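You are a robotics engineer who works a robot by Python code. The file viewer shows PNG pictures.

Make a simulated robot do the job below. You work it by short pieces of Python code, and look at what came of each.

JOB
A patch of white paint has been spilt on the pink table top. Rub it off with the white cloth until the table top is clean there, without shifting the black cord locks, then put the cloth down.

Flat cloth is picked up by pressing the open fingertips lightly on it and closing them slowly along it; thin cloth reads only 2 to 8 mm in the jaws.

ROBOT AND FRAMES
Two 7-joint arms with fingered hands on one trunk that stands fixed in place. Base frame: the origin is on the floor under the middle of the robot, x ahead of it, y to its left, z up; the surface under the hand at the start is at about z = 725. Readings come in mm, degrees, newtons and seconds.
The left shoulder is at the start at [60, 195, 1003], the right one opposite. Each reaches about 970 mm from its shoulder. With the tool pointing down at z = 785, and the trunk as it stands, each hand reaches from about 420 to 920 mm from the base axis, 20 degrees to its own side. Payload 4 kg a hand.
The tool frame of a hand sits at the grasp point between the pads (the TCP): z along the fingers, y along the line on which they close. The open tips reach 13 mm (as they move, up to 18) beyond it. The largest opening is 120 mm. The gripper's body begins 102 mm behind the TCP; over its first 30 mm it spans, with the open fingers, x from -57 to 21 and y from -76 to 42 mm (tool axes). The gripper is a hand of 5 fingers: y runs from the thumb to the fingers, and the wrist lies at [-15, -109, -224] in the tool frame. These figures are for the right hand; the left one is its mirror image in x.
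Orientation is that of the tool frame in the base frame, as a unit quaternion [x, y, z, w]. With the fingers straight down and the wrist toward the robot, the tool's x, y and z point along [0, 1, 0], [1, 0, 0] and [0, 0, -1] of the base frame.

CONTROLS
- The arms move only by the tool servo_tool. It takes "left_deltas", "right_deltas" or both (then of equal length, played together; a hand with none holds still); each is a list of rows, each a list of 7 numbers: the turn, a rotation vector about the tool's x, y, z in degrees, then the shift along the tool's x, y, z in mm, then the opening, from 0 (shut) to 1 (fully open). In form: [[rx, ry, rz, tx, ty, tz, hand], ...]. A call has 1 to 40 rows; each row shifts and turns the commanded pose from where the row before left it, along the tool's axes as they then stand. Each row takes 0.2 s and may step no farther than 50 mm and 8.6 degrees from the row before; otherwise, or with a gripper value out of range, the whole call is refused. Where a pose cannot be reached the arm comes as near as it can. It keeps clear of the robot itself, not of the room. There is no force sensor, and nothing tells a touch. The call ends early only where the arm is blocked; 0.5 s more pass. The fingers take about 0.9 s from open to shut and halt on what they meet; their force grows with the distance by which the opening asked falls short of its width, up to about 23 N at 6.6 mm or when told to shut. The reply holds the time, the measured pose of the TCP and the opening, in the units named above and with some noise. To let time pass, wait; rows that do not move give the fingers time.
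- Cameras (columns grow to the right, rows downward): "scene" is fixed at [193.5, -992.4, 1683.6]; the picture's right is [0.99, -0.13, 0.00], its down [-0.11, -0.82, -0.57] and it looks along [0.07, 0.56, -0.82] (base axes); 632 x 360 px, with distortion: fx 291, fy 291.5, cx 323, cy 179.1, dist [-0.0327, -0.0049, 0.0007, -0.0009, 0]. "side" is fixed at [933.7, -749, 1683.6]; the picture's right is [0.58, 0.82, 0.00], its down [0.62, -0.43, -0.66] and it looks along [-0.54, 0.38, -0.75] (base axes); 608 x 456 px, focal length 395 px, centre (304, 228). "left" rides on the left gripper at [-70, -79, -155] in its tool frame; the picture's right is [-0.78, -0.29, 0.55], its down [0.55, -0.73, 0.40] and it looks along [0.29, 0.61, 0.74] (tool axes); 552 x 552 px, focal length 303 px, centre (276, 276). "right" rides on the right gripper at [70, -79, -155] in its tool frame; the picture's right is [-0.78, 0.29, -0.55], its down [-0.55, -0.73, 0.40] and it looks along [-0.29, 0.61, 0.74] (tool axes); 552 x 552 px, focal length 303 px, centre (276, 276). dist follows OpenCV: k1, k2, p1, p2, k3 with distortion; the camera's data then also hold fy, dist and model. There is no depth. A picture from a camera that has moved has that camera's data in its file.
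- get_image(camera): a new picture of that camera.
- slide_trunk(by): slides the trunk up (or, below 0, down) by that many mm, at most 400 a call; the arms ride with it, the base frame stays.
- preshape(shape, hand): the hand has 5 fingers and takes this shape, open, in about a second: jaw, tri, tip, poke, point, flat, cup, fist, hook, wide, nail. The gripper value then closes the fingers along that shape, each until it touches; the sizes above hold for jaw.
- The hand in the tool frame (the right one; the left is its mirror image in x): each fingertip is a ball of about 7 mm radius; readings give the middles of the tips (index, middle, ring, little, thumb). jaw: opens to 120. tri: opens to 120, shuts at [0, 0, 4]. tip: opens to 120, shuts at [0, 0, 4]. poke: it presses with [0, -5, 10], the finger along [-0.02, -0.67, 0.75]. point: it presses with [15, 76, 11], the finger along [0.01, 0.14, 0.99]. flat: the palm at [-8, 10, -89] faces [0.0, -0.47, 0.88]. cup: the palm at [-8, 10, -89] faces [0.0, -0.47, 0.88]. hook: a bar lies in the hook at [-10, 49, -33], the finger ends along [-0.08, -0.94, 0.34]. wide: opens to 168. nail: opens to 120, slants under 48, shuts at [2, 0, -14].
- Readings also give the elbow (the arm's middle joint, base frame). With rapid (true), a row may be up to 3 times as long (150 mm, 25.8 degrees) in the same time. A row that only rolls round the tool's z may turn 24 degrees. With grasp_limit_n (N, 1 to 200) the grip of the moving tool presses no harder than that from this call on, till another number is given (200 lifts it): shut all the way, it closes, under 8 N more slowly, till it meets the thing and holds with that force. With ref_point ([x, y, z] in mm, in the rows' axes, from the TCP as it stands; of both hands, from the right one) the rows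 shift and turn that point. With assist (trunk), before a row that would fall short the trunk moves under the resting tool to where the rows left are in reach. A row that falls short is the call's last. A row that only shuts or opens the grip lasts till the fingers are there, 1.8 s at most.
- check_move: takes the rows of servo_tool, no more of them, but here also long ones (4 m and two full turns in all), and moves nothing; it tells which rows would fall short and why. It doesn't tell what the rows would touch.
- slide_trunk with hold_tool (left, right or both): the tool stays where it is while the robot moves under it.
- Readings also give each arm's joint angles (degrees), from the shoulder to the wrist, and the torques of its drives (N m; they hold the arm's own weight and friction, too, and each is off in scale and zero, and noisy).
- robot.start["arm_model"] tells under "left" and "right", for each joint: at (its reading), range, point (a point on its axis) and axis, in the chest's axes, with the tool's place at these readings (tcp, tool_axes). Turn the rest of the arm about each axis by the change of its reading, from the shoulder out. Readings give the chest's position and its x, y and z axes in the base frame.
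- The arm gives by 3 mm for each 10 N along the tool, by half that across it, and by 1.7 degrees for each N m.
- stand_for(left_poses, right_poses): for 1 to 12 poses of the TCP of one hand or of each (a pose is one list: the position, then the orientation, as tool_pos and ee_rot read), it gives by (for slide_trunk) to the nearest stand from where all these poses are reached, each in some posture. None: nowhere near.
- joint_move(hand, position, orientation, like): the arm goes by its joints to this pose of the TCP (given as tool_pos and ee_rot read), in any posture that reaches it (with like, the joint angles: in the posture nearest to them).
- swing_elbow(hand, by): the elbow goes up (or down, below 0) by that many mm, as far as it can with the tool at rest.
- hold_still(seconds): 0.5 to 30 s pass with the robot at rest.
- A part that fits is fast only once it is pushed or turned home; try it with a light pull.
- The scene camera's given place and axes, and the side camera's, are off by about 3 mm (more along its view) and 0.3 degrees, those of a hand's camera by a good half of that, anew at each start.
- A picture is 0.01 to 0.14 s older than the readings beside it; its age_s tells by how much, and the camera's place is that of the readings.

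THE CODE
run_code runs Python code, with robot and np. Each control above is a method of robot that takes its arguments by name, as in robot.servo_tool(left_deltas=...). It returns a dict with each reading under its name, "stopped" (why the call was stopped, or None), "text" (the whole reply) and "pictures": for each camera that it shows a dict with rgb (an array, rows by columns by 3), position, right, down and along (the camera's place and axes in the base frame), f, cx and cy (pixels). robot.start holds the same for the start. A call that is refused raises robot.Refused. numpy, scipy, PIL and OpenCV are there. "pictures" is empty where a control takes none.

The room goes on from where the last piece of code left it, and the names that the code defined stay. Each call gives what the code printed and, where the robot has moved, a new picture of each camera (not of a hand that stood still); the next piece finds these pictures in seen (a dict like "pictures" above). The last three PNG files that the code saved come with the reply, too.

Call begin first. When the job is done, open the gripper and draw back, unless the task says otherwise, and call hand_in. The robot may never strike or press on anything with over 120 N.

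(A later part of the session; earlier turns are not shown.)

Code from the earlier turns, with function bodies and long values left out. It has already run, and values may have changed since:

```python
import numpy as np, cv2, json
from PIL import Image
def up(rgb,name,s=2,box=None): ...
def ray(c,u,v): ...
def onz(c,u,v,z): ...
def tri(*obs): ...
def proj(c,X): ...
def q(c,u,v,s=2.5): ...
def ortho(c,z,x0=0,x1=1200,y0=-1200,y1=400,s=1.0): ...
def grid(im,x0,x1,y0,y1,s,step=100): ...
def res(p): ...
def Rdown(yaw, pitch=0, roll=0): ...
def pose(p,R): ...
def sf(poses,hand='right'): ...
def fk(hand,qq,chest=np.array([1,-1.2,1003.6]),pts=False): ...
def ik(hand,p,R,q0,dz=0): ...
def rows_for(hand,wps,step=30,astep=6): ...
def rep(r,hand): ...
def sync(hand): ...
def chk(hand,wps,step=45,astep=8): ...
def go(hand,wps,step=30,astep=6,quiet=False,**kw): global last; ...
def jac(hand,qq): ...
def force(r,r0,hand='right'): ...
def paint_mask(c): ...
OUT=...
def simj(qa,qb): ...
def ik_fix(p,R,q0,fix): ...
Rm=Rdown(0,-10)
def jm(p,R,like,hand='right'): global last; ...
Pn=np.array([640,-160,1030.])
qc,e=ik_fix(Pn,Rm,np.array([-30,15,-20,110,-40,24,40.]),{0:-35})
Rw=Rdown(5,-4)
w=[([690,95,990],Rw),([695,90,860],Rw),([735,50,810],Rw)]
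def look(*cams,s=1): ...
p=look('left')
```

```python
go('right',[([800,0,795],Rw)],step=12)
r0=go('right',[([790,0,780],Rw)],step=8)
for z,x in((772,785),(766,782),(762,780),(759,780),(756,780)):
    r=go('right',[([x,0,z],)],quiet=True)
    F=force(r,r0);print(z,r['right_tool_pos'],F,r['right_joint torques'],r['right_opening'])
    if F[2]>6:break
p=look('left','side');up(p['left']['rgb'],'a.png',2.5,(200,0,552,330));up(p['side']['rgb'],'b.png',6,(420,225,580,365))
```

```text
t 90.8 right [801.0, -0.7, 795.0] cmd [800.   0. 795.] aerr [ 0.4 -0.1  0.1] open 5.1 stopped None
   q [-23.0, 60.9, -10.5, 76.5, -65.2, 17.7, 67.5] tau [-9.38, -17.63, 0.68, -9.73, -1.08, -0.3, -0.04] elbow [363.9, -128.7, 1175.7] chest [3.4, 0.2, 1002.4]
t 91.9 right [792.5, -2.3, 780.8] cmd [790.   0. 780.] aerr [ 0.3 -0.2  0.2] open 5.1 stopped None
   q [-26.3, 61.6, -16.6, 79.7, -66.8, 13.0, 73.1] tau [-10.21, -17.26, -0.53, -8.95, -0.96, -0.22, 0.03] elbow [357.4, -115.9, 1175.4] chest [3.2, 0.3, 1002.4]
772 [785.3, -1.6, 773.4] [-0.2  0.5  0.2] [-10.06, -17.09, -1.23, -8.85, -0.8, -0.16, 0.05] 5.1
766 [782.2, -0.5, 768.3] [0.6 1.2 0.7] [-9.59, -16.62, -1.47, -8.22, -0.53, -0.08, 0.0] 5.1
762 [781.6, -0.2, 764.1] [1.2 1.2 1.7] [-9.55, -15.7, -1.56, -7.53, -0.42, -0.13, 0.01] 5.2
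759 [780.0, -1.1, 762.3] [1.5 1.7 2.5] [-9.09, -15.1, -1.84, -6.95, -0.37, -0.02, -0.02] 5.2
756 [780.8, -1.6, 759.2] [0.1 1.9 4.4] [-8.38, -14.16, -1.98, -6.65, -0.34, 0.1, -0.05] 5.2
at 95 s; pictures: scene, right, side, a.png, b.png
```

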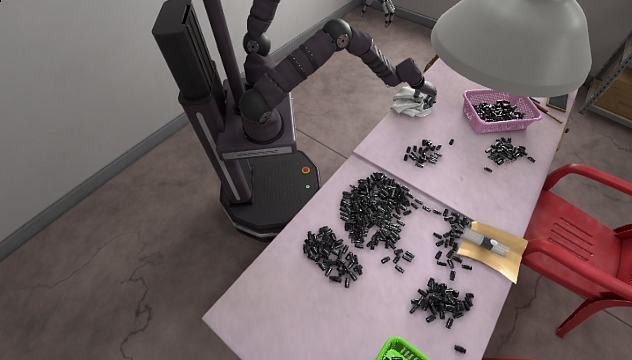

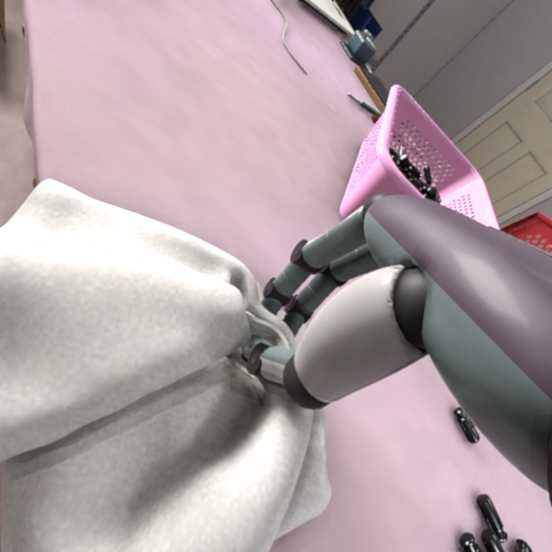

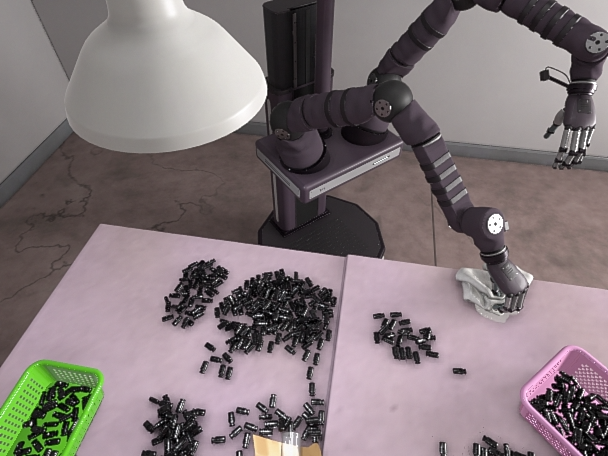

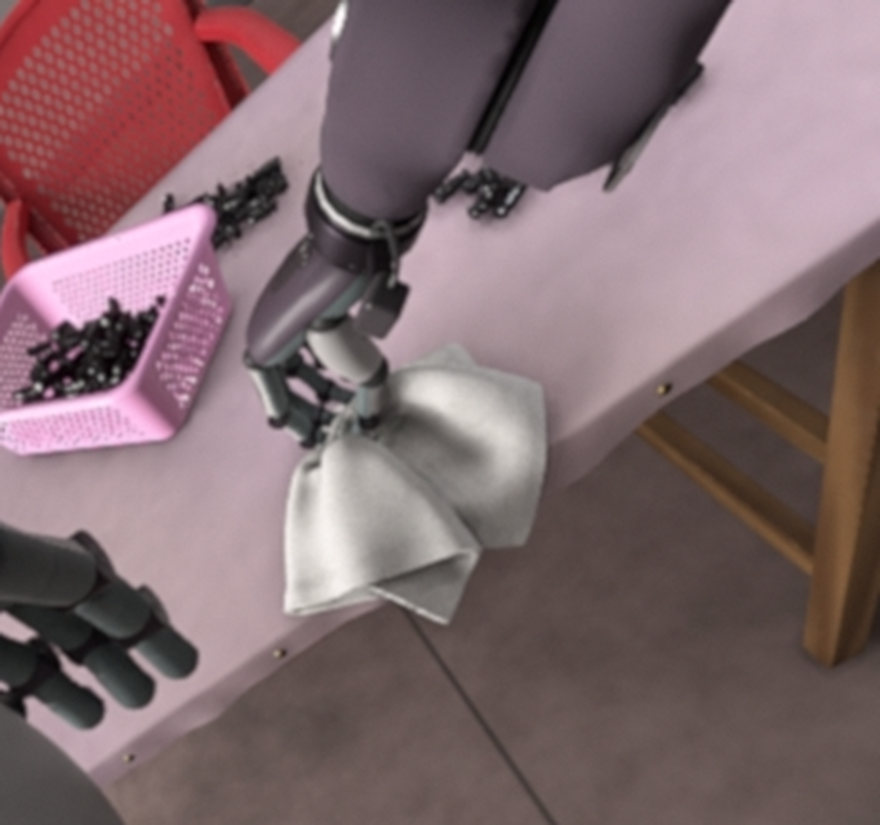

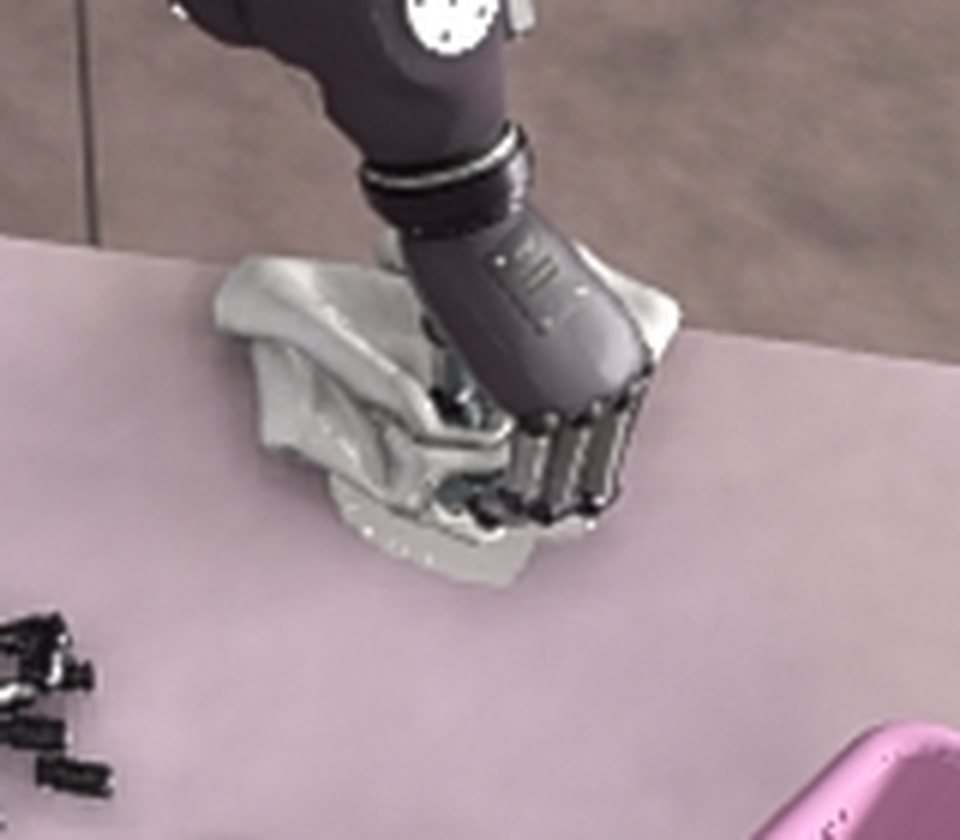

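```python
r=go('right',[([780,0,754],)]);print(force(r,r0))
for p in([780,-60,754],[780,50,754],[795,50,754],[795,-60,754],[810,-60,754],[810,50,754]):
    r=go('right',[(p,)],step=12,quiet=True);print(p,r['right_tool_pos'],force(r,r0),r['right_opening'])
print(r['right_fingertips'])
def views():
    p=look('left','side','scene')
    up(p['left']['rgb'],'a.png',2.5,(200,0,552,330));up(p['side']['rgb'],'b.png',6,(400,225,580,385));return p
p=views()
```

```text
t 99.2 right [781.1, -0.8, 759.0] cmd [780.   0. 754.] aerr [0.  0.1 0.2] open 5.3 stopped None
   q [-32.5, 64.8, -27.3, 82.9, -66.8, 4.9, 80.7] tau [-7.46, -12.59, -0.88, -5.53, -0.54, 0.06, -0.1] elbow [349.8, -80.5, 1171.1] chest [2.5, 0.9, 1003.0]
[0.2 1.5 7.1]
[780, -60, 754] [781.6, -57.4, 757.4] [-1.3  7.1  6.6] 5.3
[780, 50, 754] [782.3, 45.7, 759.3] [ 2.3 -3.6  6. ] 5.4
[795, 50, 754] [795.0, 50.7, 758.1] [-3.4  1.   6. ] 5.3
[795, -60, 754] [796.1, -56.5, 756.5] [3.1 5.2 2.9] 5.3
[810, -60, 754] [809.7, -59.7, 757.0] [-3.6  1.3  5.4] 5.3
[810, 50, 754] [813.4, 47.6, 758.4] [ 2.8 -2.8  2.3] 5.3
[[5.6, 14.2, 5.0], [-10.4, 10.3, 3.9], [-27.7, 6.0, 0.4], [-41.7, 7.5, -14.8], [5.3, -5.4, 3.0]]
at 111 s; pictures: scene, right, side, a.png, b.png
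```

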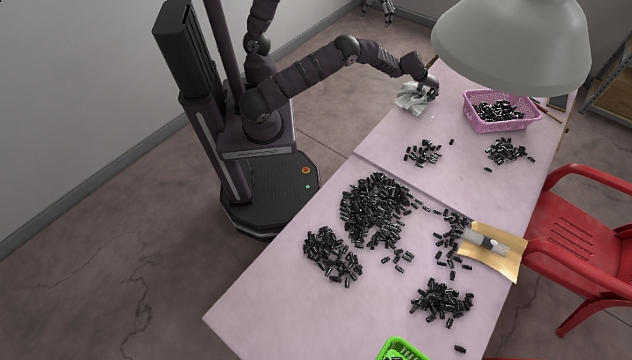

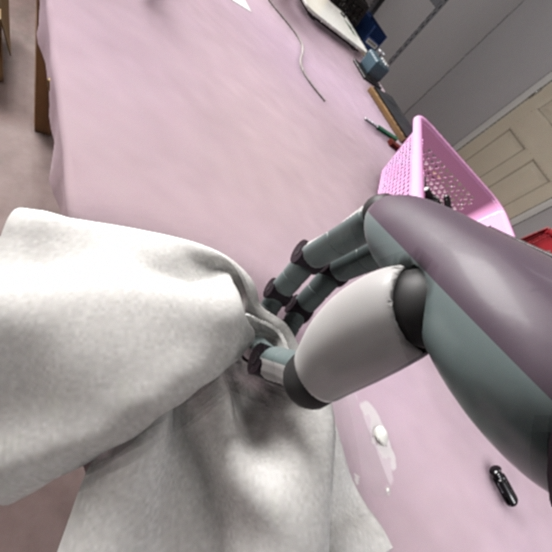

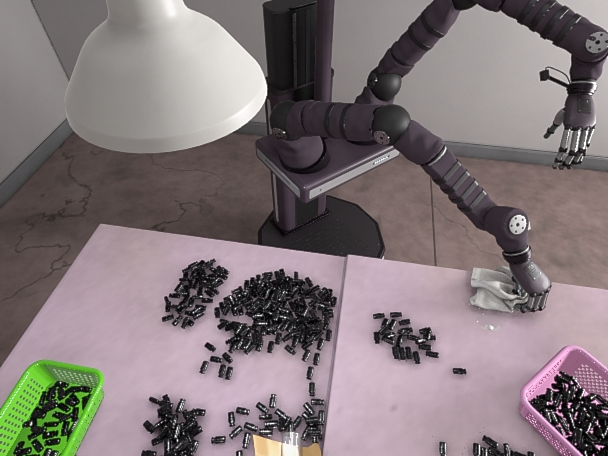

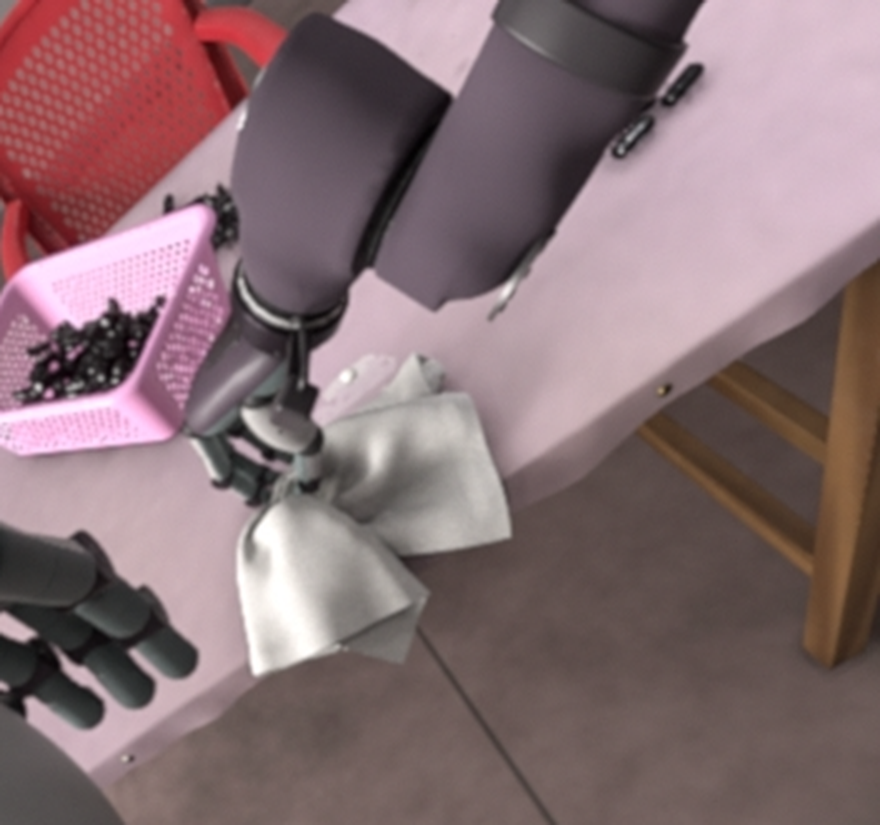

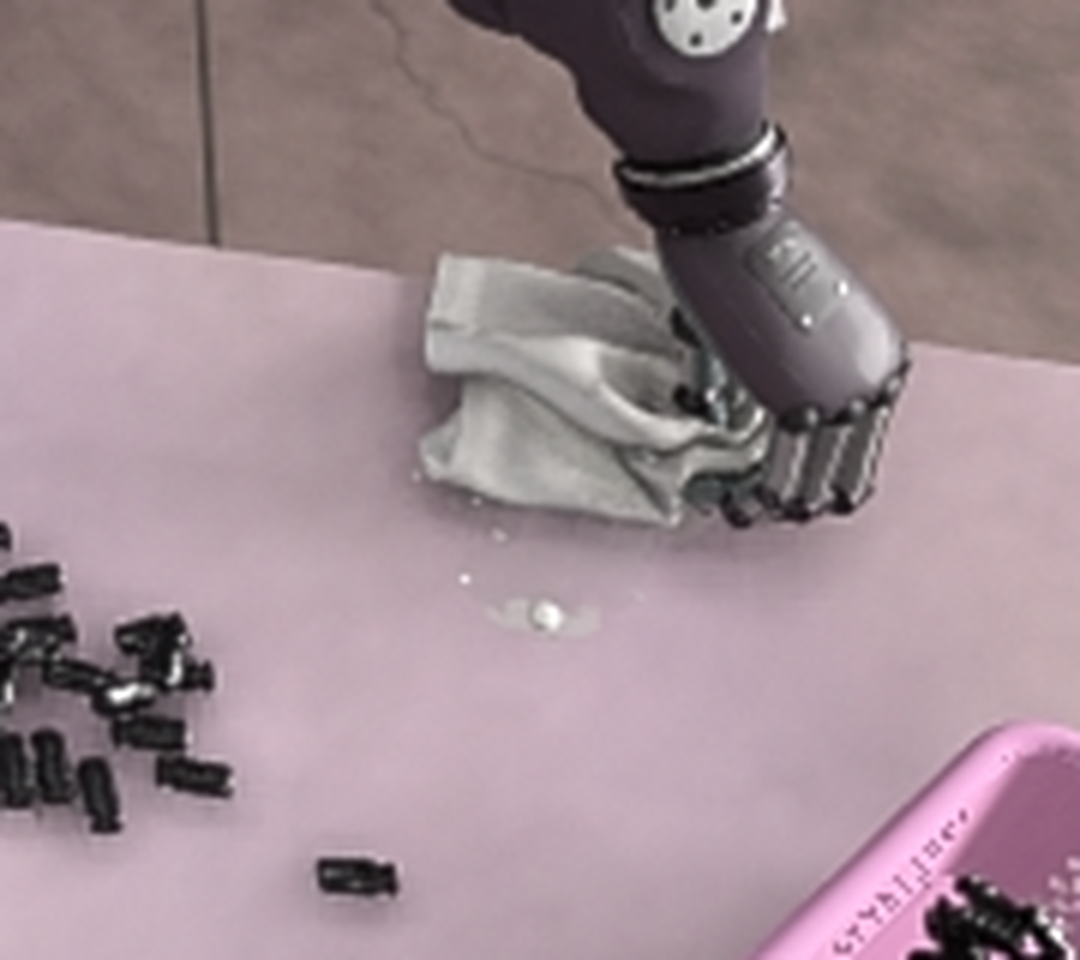

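```python
def top(cams,name='a.png',box=(620,960,-300,160),s=2.0,z=740,step=50):
    x0,x1,y0,y1=box;ims=[]
    for c in cams:
        im=ortho(c,z,x0,x1,y0,y1,s)
        im=np.ascontiguousarray(im)
        for x in range(int(np.ceil(x0/step)*step),x1+1,step):
            r=int((x1-x)*s);cv2.line(im,(0,r),(10,r),(0,0,255),1);cv2.putText(im,str(x),(12,r+4),0,0.4,(0,0,160),1)
            for y in range(int(np.ceil(y0/step)*step),y1+1,step):
                cv2.circle(im,(int((y1-y)*s),r),1,(0,0,255),-1)
        for y in range(int(np.ceil(y0/step)*step),y1+1,step):
            r=int((y1-y)*s);cv2.putText(im,str(y),(r-12,12),0,0.4,(0,0,160),1)
        for P in OUT[::3]: cv2.circle(im,(int((y1-P[1])*s),int((x1-P[0])*s)),1,(0,150,0),-1)
        ims.append(im)
    Image.fromarray(np.hstack(ims)).save(name)
top([seen['side'],seen['right']],s=1.8)
print(tri((seen['side'],491,327.5),(seen['right'],380,436),(p['left'],200+346/2.5,377/2.5)))
```

```text
(array([819.3, -74.3, 739.1]), [1.2, 1.5, 0.6])
at 111 s; pictures: a.png
```

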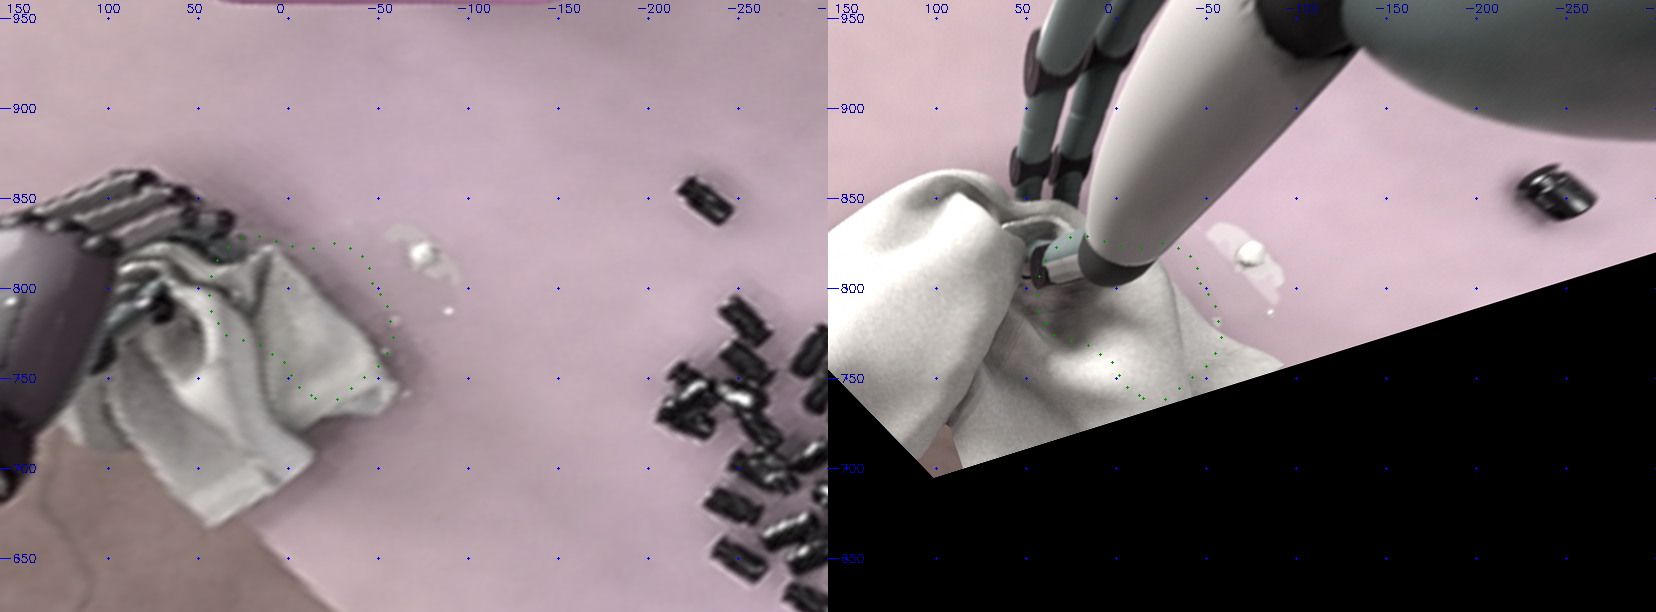

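```python
Rw2=Rdown(-28,-5)
w=[([815,45,790],Rw),([830,20,795],Rw2),([860,-40,795],Rw2)]
chk('right',w+[([860,-95,790],),([860,-95,754],),([760,-80,754],),([800,50,754],)])
go('right',w,step=10,astep=4)
p=look('left','side','right');top([p['side'],p['right']],s=1.8)
```

```text
18 every row is in reach
right fingertips at the last pose, as now bent (base frame): [[817.0, 49.0, 751.0], [805.0, 36.0, 751.0], [793.0, 23.0, 755.0], [787.0, 10.0, 770.0], [798.0, 57.0, 751.0]]
t 116.3 right [862.1, -42.5, 794.9] cmd [860. -40. 795.] aerr [-0.2 -0.2  0.1] open 4.9 stopped None
   q [-20.6, 78.4, -7.7, 42.8, -59.1, 47.6, 79.5] tau [-10.94, -20.57, -0.9, -9.93, -1.96, -0.08, 0.06] elbow [392.1, -97.2, 1077.6] chest [2.9, 1.1, 1003.8]
at 117 s; pictures: scene, right, side, a.png
```

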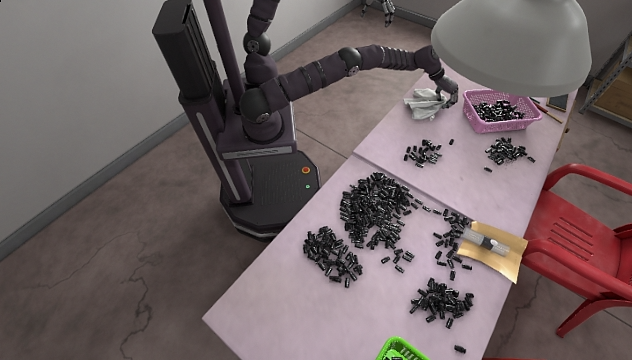

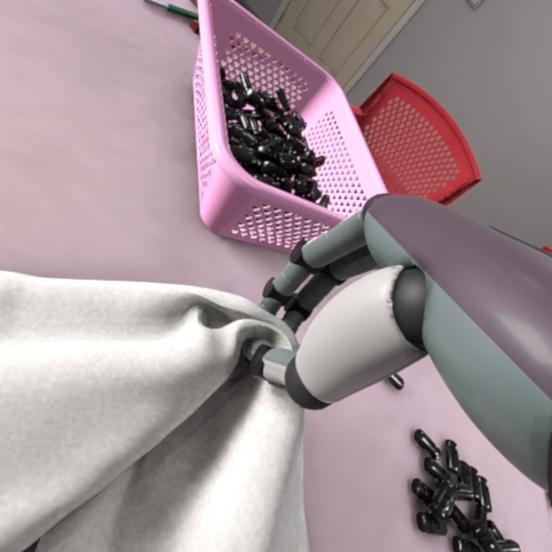

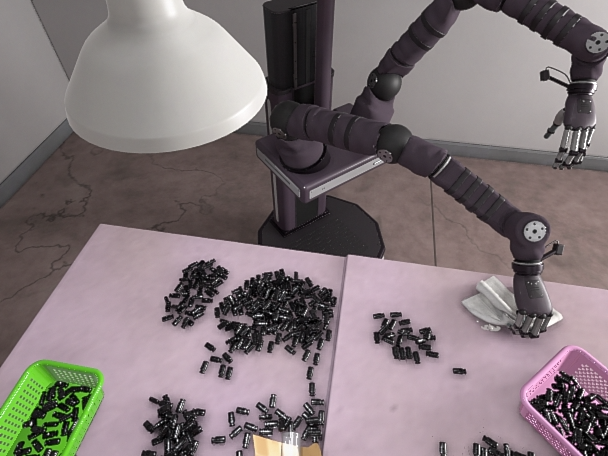

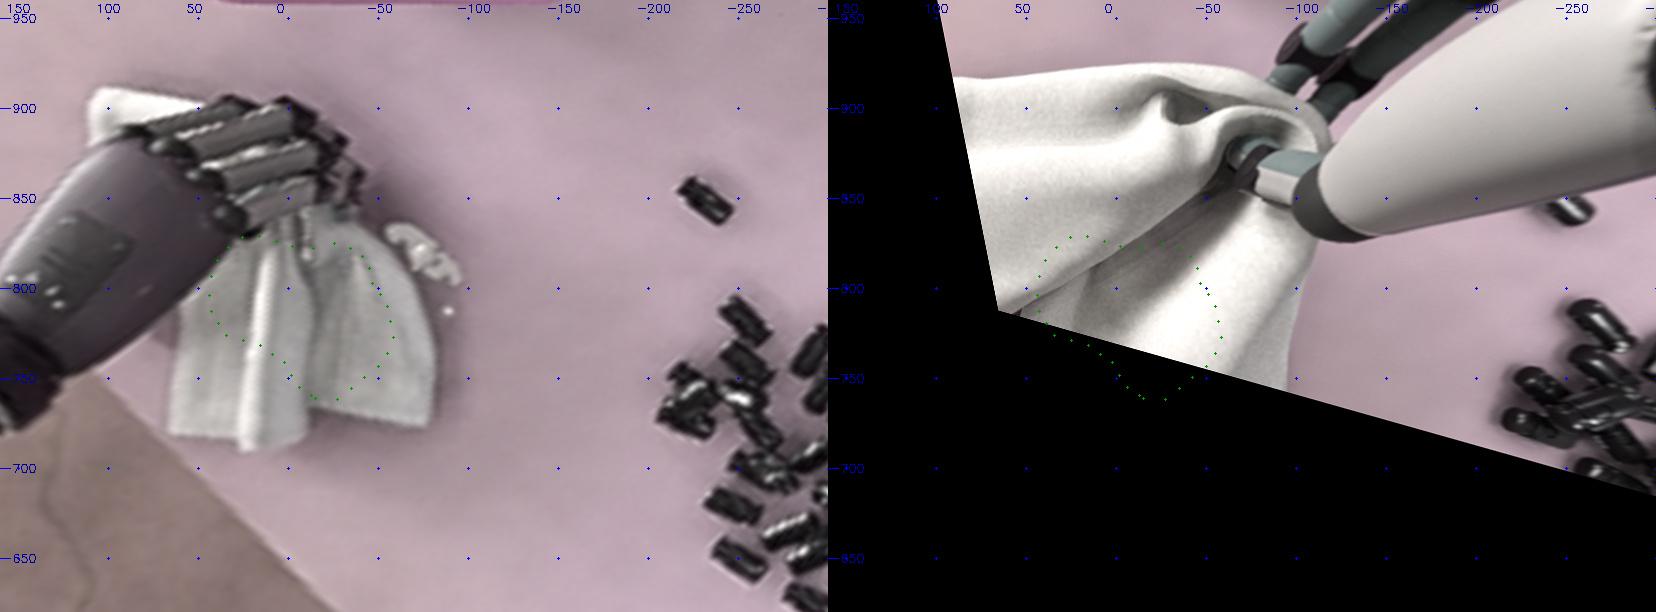

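```python
go('right',[([850,-105,792],)],step=10)
r0=go('right',[([848,-105,775],)],step=8)
for z in(765,760,756,754):
    r=go('right',[([846,-104,z],)],quiet=True);F=force(r,r0);print(z,r['right_tool_pos'],F,r['right_opening'])
    if F[2]>8:break
p1=look('side')
r=go('right',[([800,-70,z],)],step=6);print(force(r,r0))
r=go('right',[([800,0,z],)],step=8);print(force(r,r0))
p=look('left','side','right');top([p1['side'],p['side']],s=1.8)
```

```text
t 118.6 right [849.7, -105.8, 791.5] cmd [ 850. -105.  792.] aerr [ 0.1 -0.4  0.1] open 4.9 stopped None
   q [-18.1, 69.2, -11.3, 58.7, -62.4, 39.2, 83.9] tau [-10.5, -19.63, -0.69, -9.61, -1.67, 0.03, 0.04] elbow [386.8, -131.4, 1121.2] chest [2.0, 1.9, 1003.5]
t 119.7 right [849.4, -106.0, 775.5] cmd [ 848. -105.  775.] aerr [ 0.1 -0.4  0.1] open 4.9 stopped None
   q [-18.3, 70.3, -12.6, 59.6, -63.0, 37.6, 86.0] tau [-10.95, -19.43, -0.67, -9.51, -1.62, 0.02, 0.05] elbow [389.4, -127.9, 1114.6] chest [2.0, 1.9, 1003.5]
765 [846.8, -104.9, 764.9] [-0.5 -0.1  0.9] 4.9
760 [846.8, -104.9, 763.1] [-1.4  0.3  2.1] 4.9
756 [847.3, -103.3, 758.2] [-1.5  0.4  4.1] 4.9
754 [846.6, -105.0, 757.3] [2.9 0.2 3.9] 4.9
t 125.0 right [804.1, -72.1, 757.4] cmd [800. -70. 754.] aerr [-0.3 -0.1  0.3] open 4.9 stopped None
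   q [-27.3, 67.2, -21.5, 75.1, -66.9, 31.1, 101.2] tau [-10.36, -14.96, 0.26, -5.75, -0.35, 0.0, -0.05] elbow [366.6, -94.1, 1148.5] chest [1.6, 2.0, 1003.5]
[ 4.9 -0.4  4.7]
t 127.4 right [802.4, -6.7, 757.0] cmd [800.   0. 754.] aerr [-0.3 -0.3  0.3] open 4.9 stopped None
   q [-29.1, 72.0, -15.9, 67.1, -64.8, 39.2, 99.7] tau [-10.79, -14.78, 1.63, -7.34, -0.46, -0.64, 0.05] elbow [369.2, -69.3, 1127.8] chest [2.5, 1.4, 1004.4]
[-0.3 -2.6  6.5]
at 128 s; pictures: scene, right, side, a.png
```

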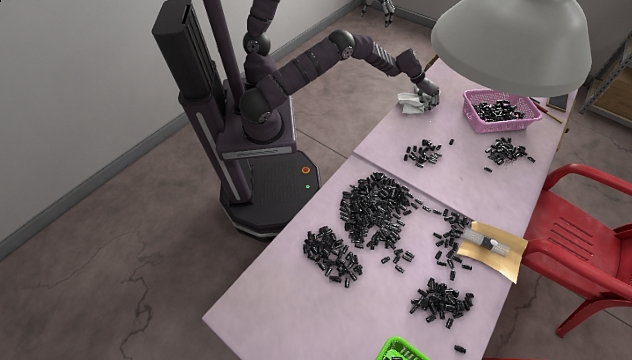

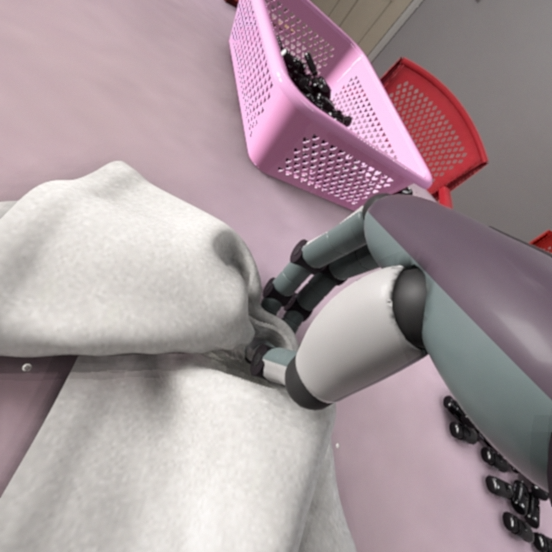

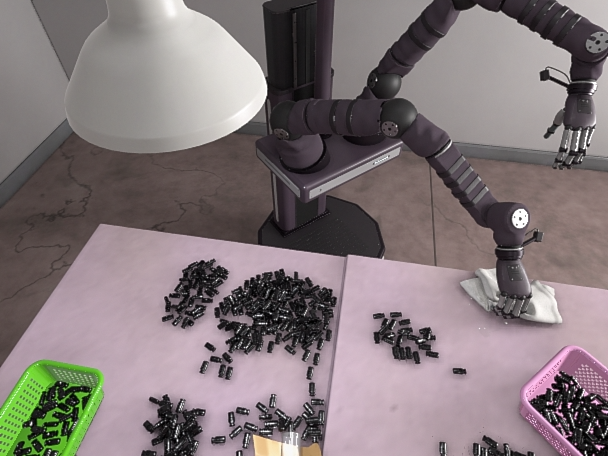

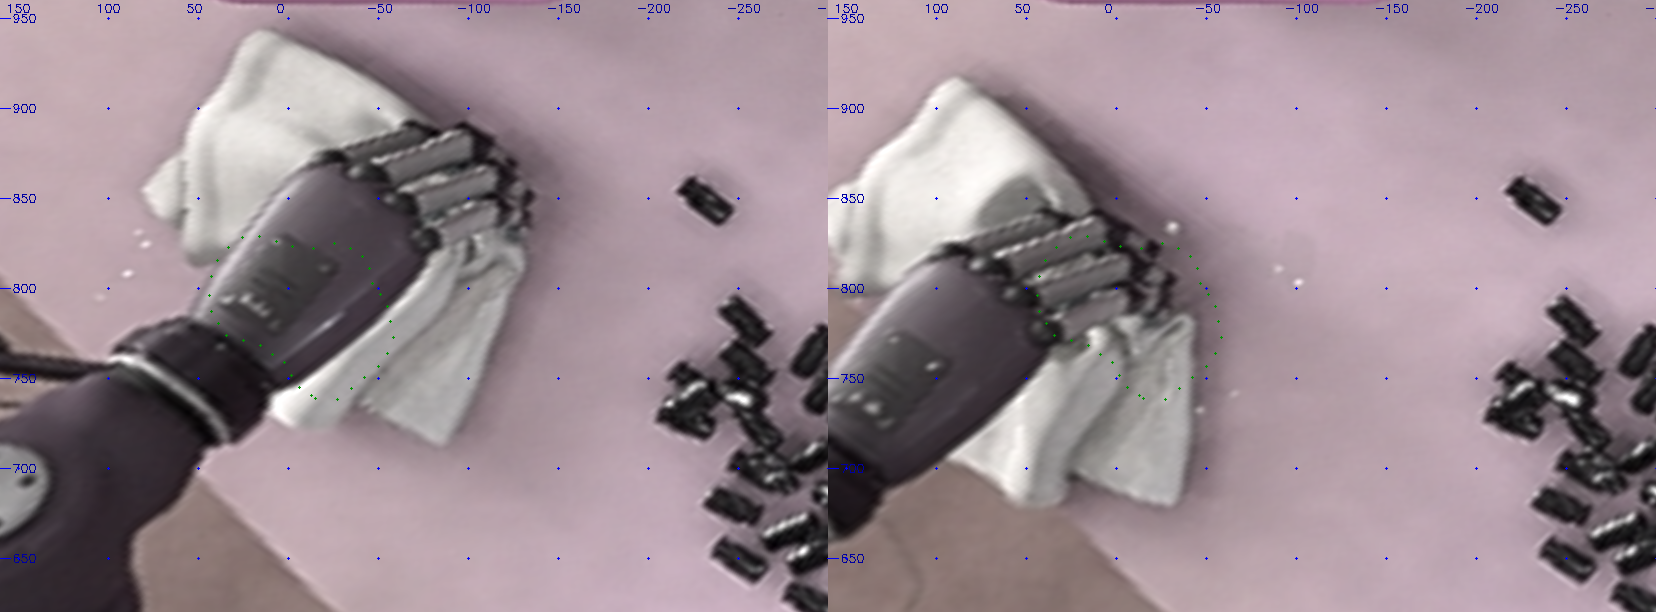

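```python
def Ry(y): return Rdown(float(np.interp(y,[-60,100],[-28,0])),float(np.interp(y,[-60,100],[-5,-9])))
loop=[(845,-35),(832,-90),(805,-110),(770,-100),(735,-72),(722,-40),(730,10),(765,75),(792,108),(830,92),(848,45)]
def W(pts,z=754): return [([x,y,z],Ry(y)) for x,y in pts]
chk('right',W(loop+loop[:1]))
```

```text
18 every row is in reach
right fingertips at the last pose, as now bent (base frame): [[862.0, -36.0, 750.0], [852.0, -51.0, 751.0], [841.0, -64.0, 754.0], [835.0, -77.0, 770.0], [842.0, -31.0, 750.0]]
at 129 s; pictures: scene, side
```

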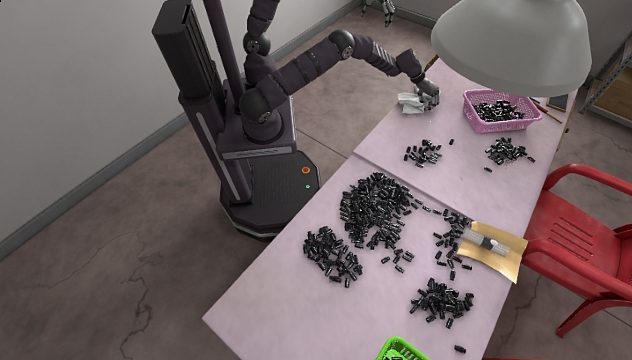

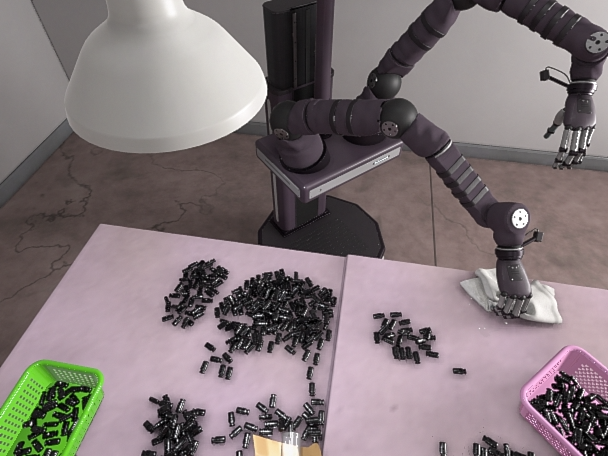

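```python
go('right',W([(815,5)],772)+W([(848,-15)],772)+W([(848,-15)],754),step=8,astep=3)
r=go('right',W(loop[:3]),step=7,astep=3);print(force(r,r0))
p1=look('side')
r=go('right',W(loop[3:4]),step=7,astep=3);print(force(r,r0))
p=look('side');top([p1['side'],p['side']],s=1.6,box=(560,960,-320,160))
```

```text
t 132.0 right [849.3, -16.7, 756.6] cmd [848. -15. 754.] aerr [-0.2 -0.1  0. ] open 4.8 stopped None
   q [-22.3, 76.6, -11.3, 54.4, -64.9, 36.2, 85.4] tau [-8.3, -16.73, -0.91, -7.93, -1.07, 0.14, 0.0] elbow [387.5, -88.2, 1091.4] chest [2.7, 1.6, 1004.5]
t 135.9 right [806.5, -111.1, 757.8] cmd [ 805. -110.  754.] aerr [-0.2  0.1 -0.1] open 4.9 stopped None
   q [-24.9, 65.2, -23.0, 77.4, -69.1, 27.3, 101.1] tau [-8.43, -16.11, -2.26, -6.42, -0.67, 0.63, -0.09] elbow [370.6, -110.9, 1156.9] chest [2.9, 1.5, 1003.9]
[2.7 2.7 4.2]
t 137.7 right [773.2, -100.9, 756.4] cmd [ 770. -100.  754.] aerr [-0.2 -0.   0.1] open 4.6 stopped None
   q [-31.5, 62.9, -29.4, 87.4, -73.1, 22.9, 110.7] tau [-8.73, -13.94, -1.55, -4.89, -0.35, 0.13, -0.08] elbow [350.0, -92.1, 1177.9] chest [2.8, 1.5, 1003.9]
[3.7 2.  7. ]
at 138 s; pictures: scene, right, side, a.png
```

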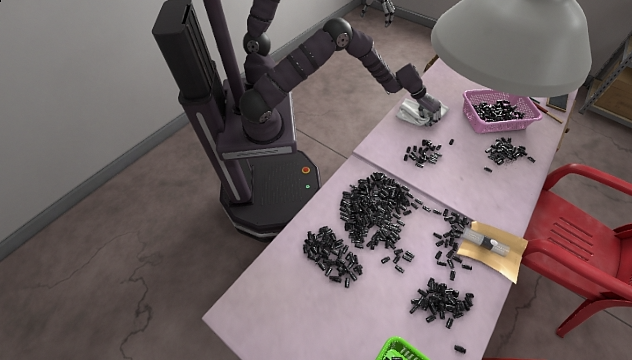

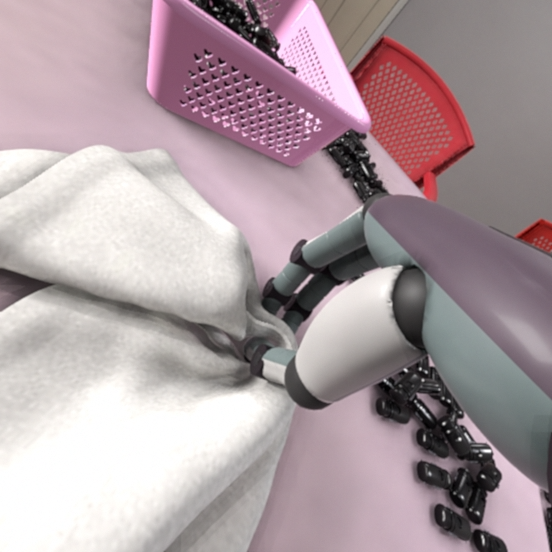

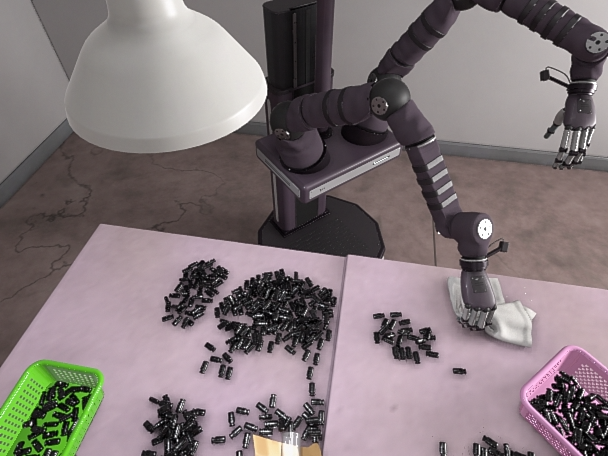

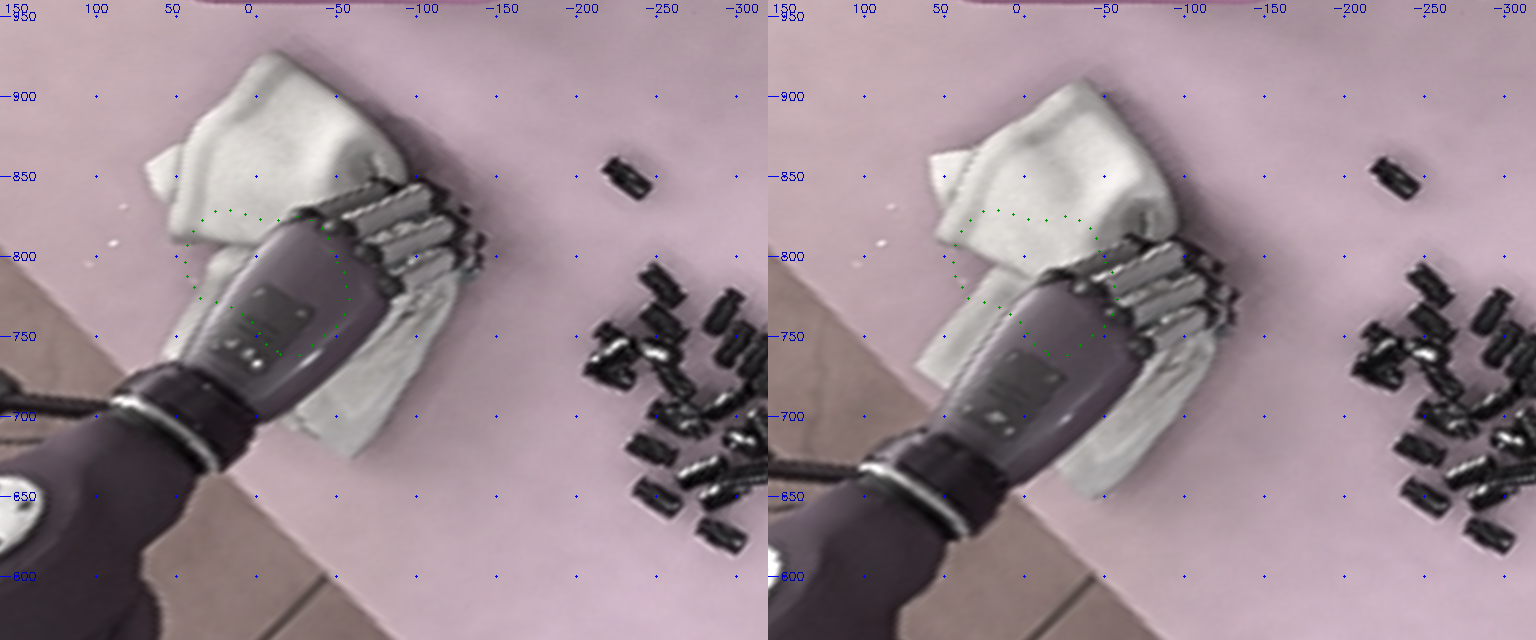

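```python
r=go('right',W(loop[4:]+loop[:1]),step=7,astep=3);print(force(r,r0))
C=np.array([790,-8.])
for s in(0.72,0.46,0.22):
    pts=[C+s*(np.array(P)-C) for P in loop[1:]+loop[:1]]
    r=go('right',W(pts),step=8,astep=3);print(force(r,r0))
print(r['right_fingertips'])
p=look('side');top([p['side']],s=1.6,box=(560,960,-320,160))
```

```text
t 151.8 right [848.6, -35.2, 755.9] cmd [845. -35. 754.] aerr [-0.3  0.3 -0.2] open 4.9 stopped None
   q [-21.8, 75.5, -11.9, 56.0, -64.8, 37.0, 88.0] tau [-6.46, -17.18, -2.15, -7.44, -0.97, 0.9, -0.1] elbow [386.4, -97.3, 1093.9] chest [2.4, 1.0, 1004.6]
[-0.   4.2  4.1]
t 164.2 right [832.9, -26.1, 757.3] cmd [829.6 -27.4 754. ] aerr [-0.1  0.2 -0.1] open 4.9 stopped None
   q [-24.8, 72.8, -15.4, 63.2, -66.0, 33.4, 92.3] tau [-7.0, -17.25, -2.43, -6.91, -0.92, 0.82, -0.11] elbow [382.1, -89.7, 1114.5] chest [2.4, 1.0, 1004.5]
[1.7 4.3 3.4]
t 171.8 right [816.8, -19.6, 757.5] cmd [815.3 -20.4 754. ] aerr [ 0.1  0.3 -0.4] open 4.9 stopped None
   q [-27.3, 70.3, -17.9, 69.6, -68.2, 30.2, 96.4] tau [-6.37, -16.98, -2.27, -6.97, -0.66, 0.95, -0.17] elbow [372.8, -85.2, 1133.6] chest [2.4, 0.8, 1003.0]
[0.6 4.4 4.3]
t 176.9 right [802.7, -14.9, 757.2] cmd [802.1 -13.9 754. ] aerr [-0.   0.4 -0.2] open 4.9 stopped None
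   q [-29.5, 68.4, -20.0, 74.6, -71.0, 27.8, 100.6] tau [-6.25, -16.54, -2.29, -7.32, -0.59, 0.94, -0.15] elbow [362.0, -81.6, 1147.2] chest [2.7, 0.7, 1002.0]
[-1.7  4.   5.6]
[[7.7, 14.2, 5.7], [-11.3, 10.2, 4.3], [-27.7, 6.0, 0.4], [-41.7, 7.5, -14.8], [4.8, -6.8, 3.0]]
at 177 s; pictures: scene, right, side, a.png
```

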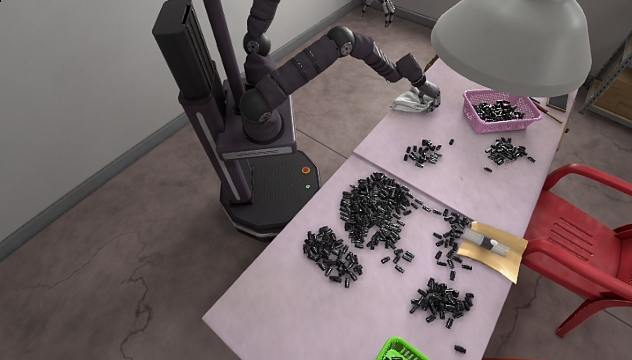

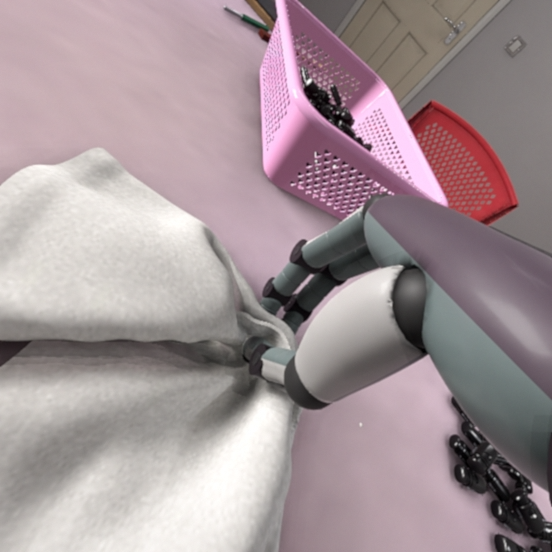

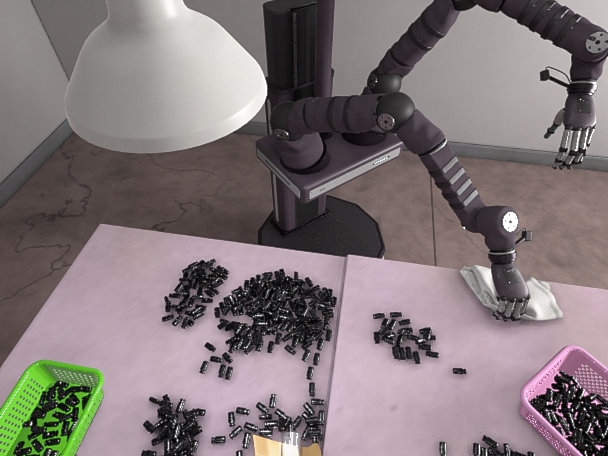

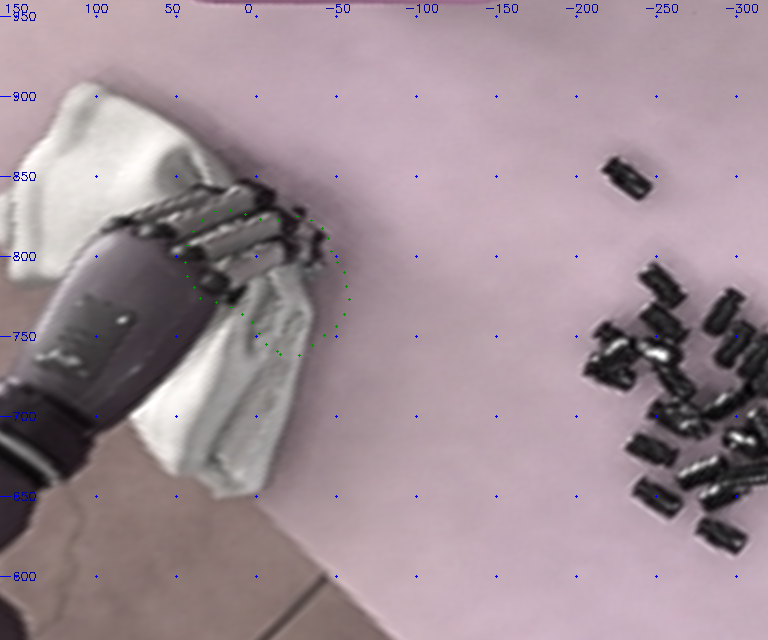

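```python
print(onz(seen['right'],360,425,738))
go('right',[([790,-5,850],Rdown(-15,-8)),([750,-10,990],Rdown(-5,-10))],step=12)
robot.hold_still(seconds=2)
go('right',[([620,-170,1040],Rdown(0,-10))],step=18)
p=look('side','left','right')
top([p['side'],p['left']],s=2.2,box=(620,960,-180,200))
up(p['right']['rgb'],'b.png',3,(0,120,280,400))
```

```text
[ 763.86457619 -108.87356743  738.        ]
t 182.2 right [751.0, -10.8, 990.8] cmd [750. -10. 990.] aerr [ 0.1 -0.2  0. ] open 5.0 stopped None
   q [-33.7, 39.3, -11.7, 88.5, -65.5, 32.4, 74.7] tau [-7.88, -14.71, 1.42, -10.34, -1.5, -0.26, -0.01] elbow [274.0, -155.8, 1282.6] chest [1.7, 0.4, 1004.0]
t 187.3 right [619.4, -171.6, 1040.4] cmd [ 620. -170. 1040.] aerr [ 0.1 -0.   0.4] open 4.9 stopped None
   q [-31.7, 6.6, -17.3, 118.9, -67.7, 24.9, 62.9] tau [-4.89, -7.31, 3.18, -10.42, -1.42, -0.31, 0.0] elbow [129.4, -282.7, 1337.5] chest [1.3, -0.1, 1004.0]
at 188 s; pictures: scene, right, side, a.png, b.png
```

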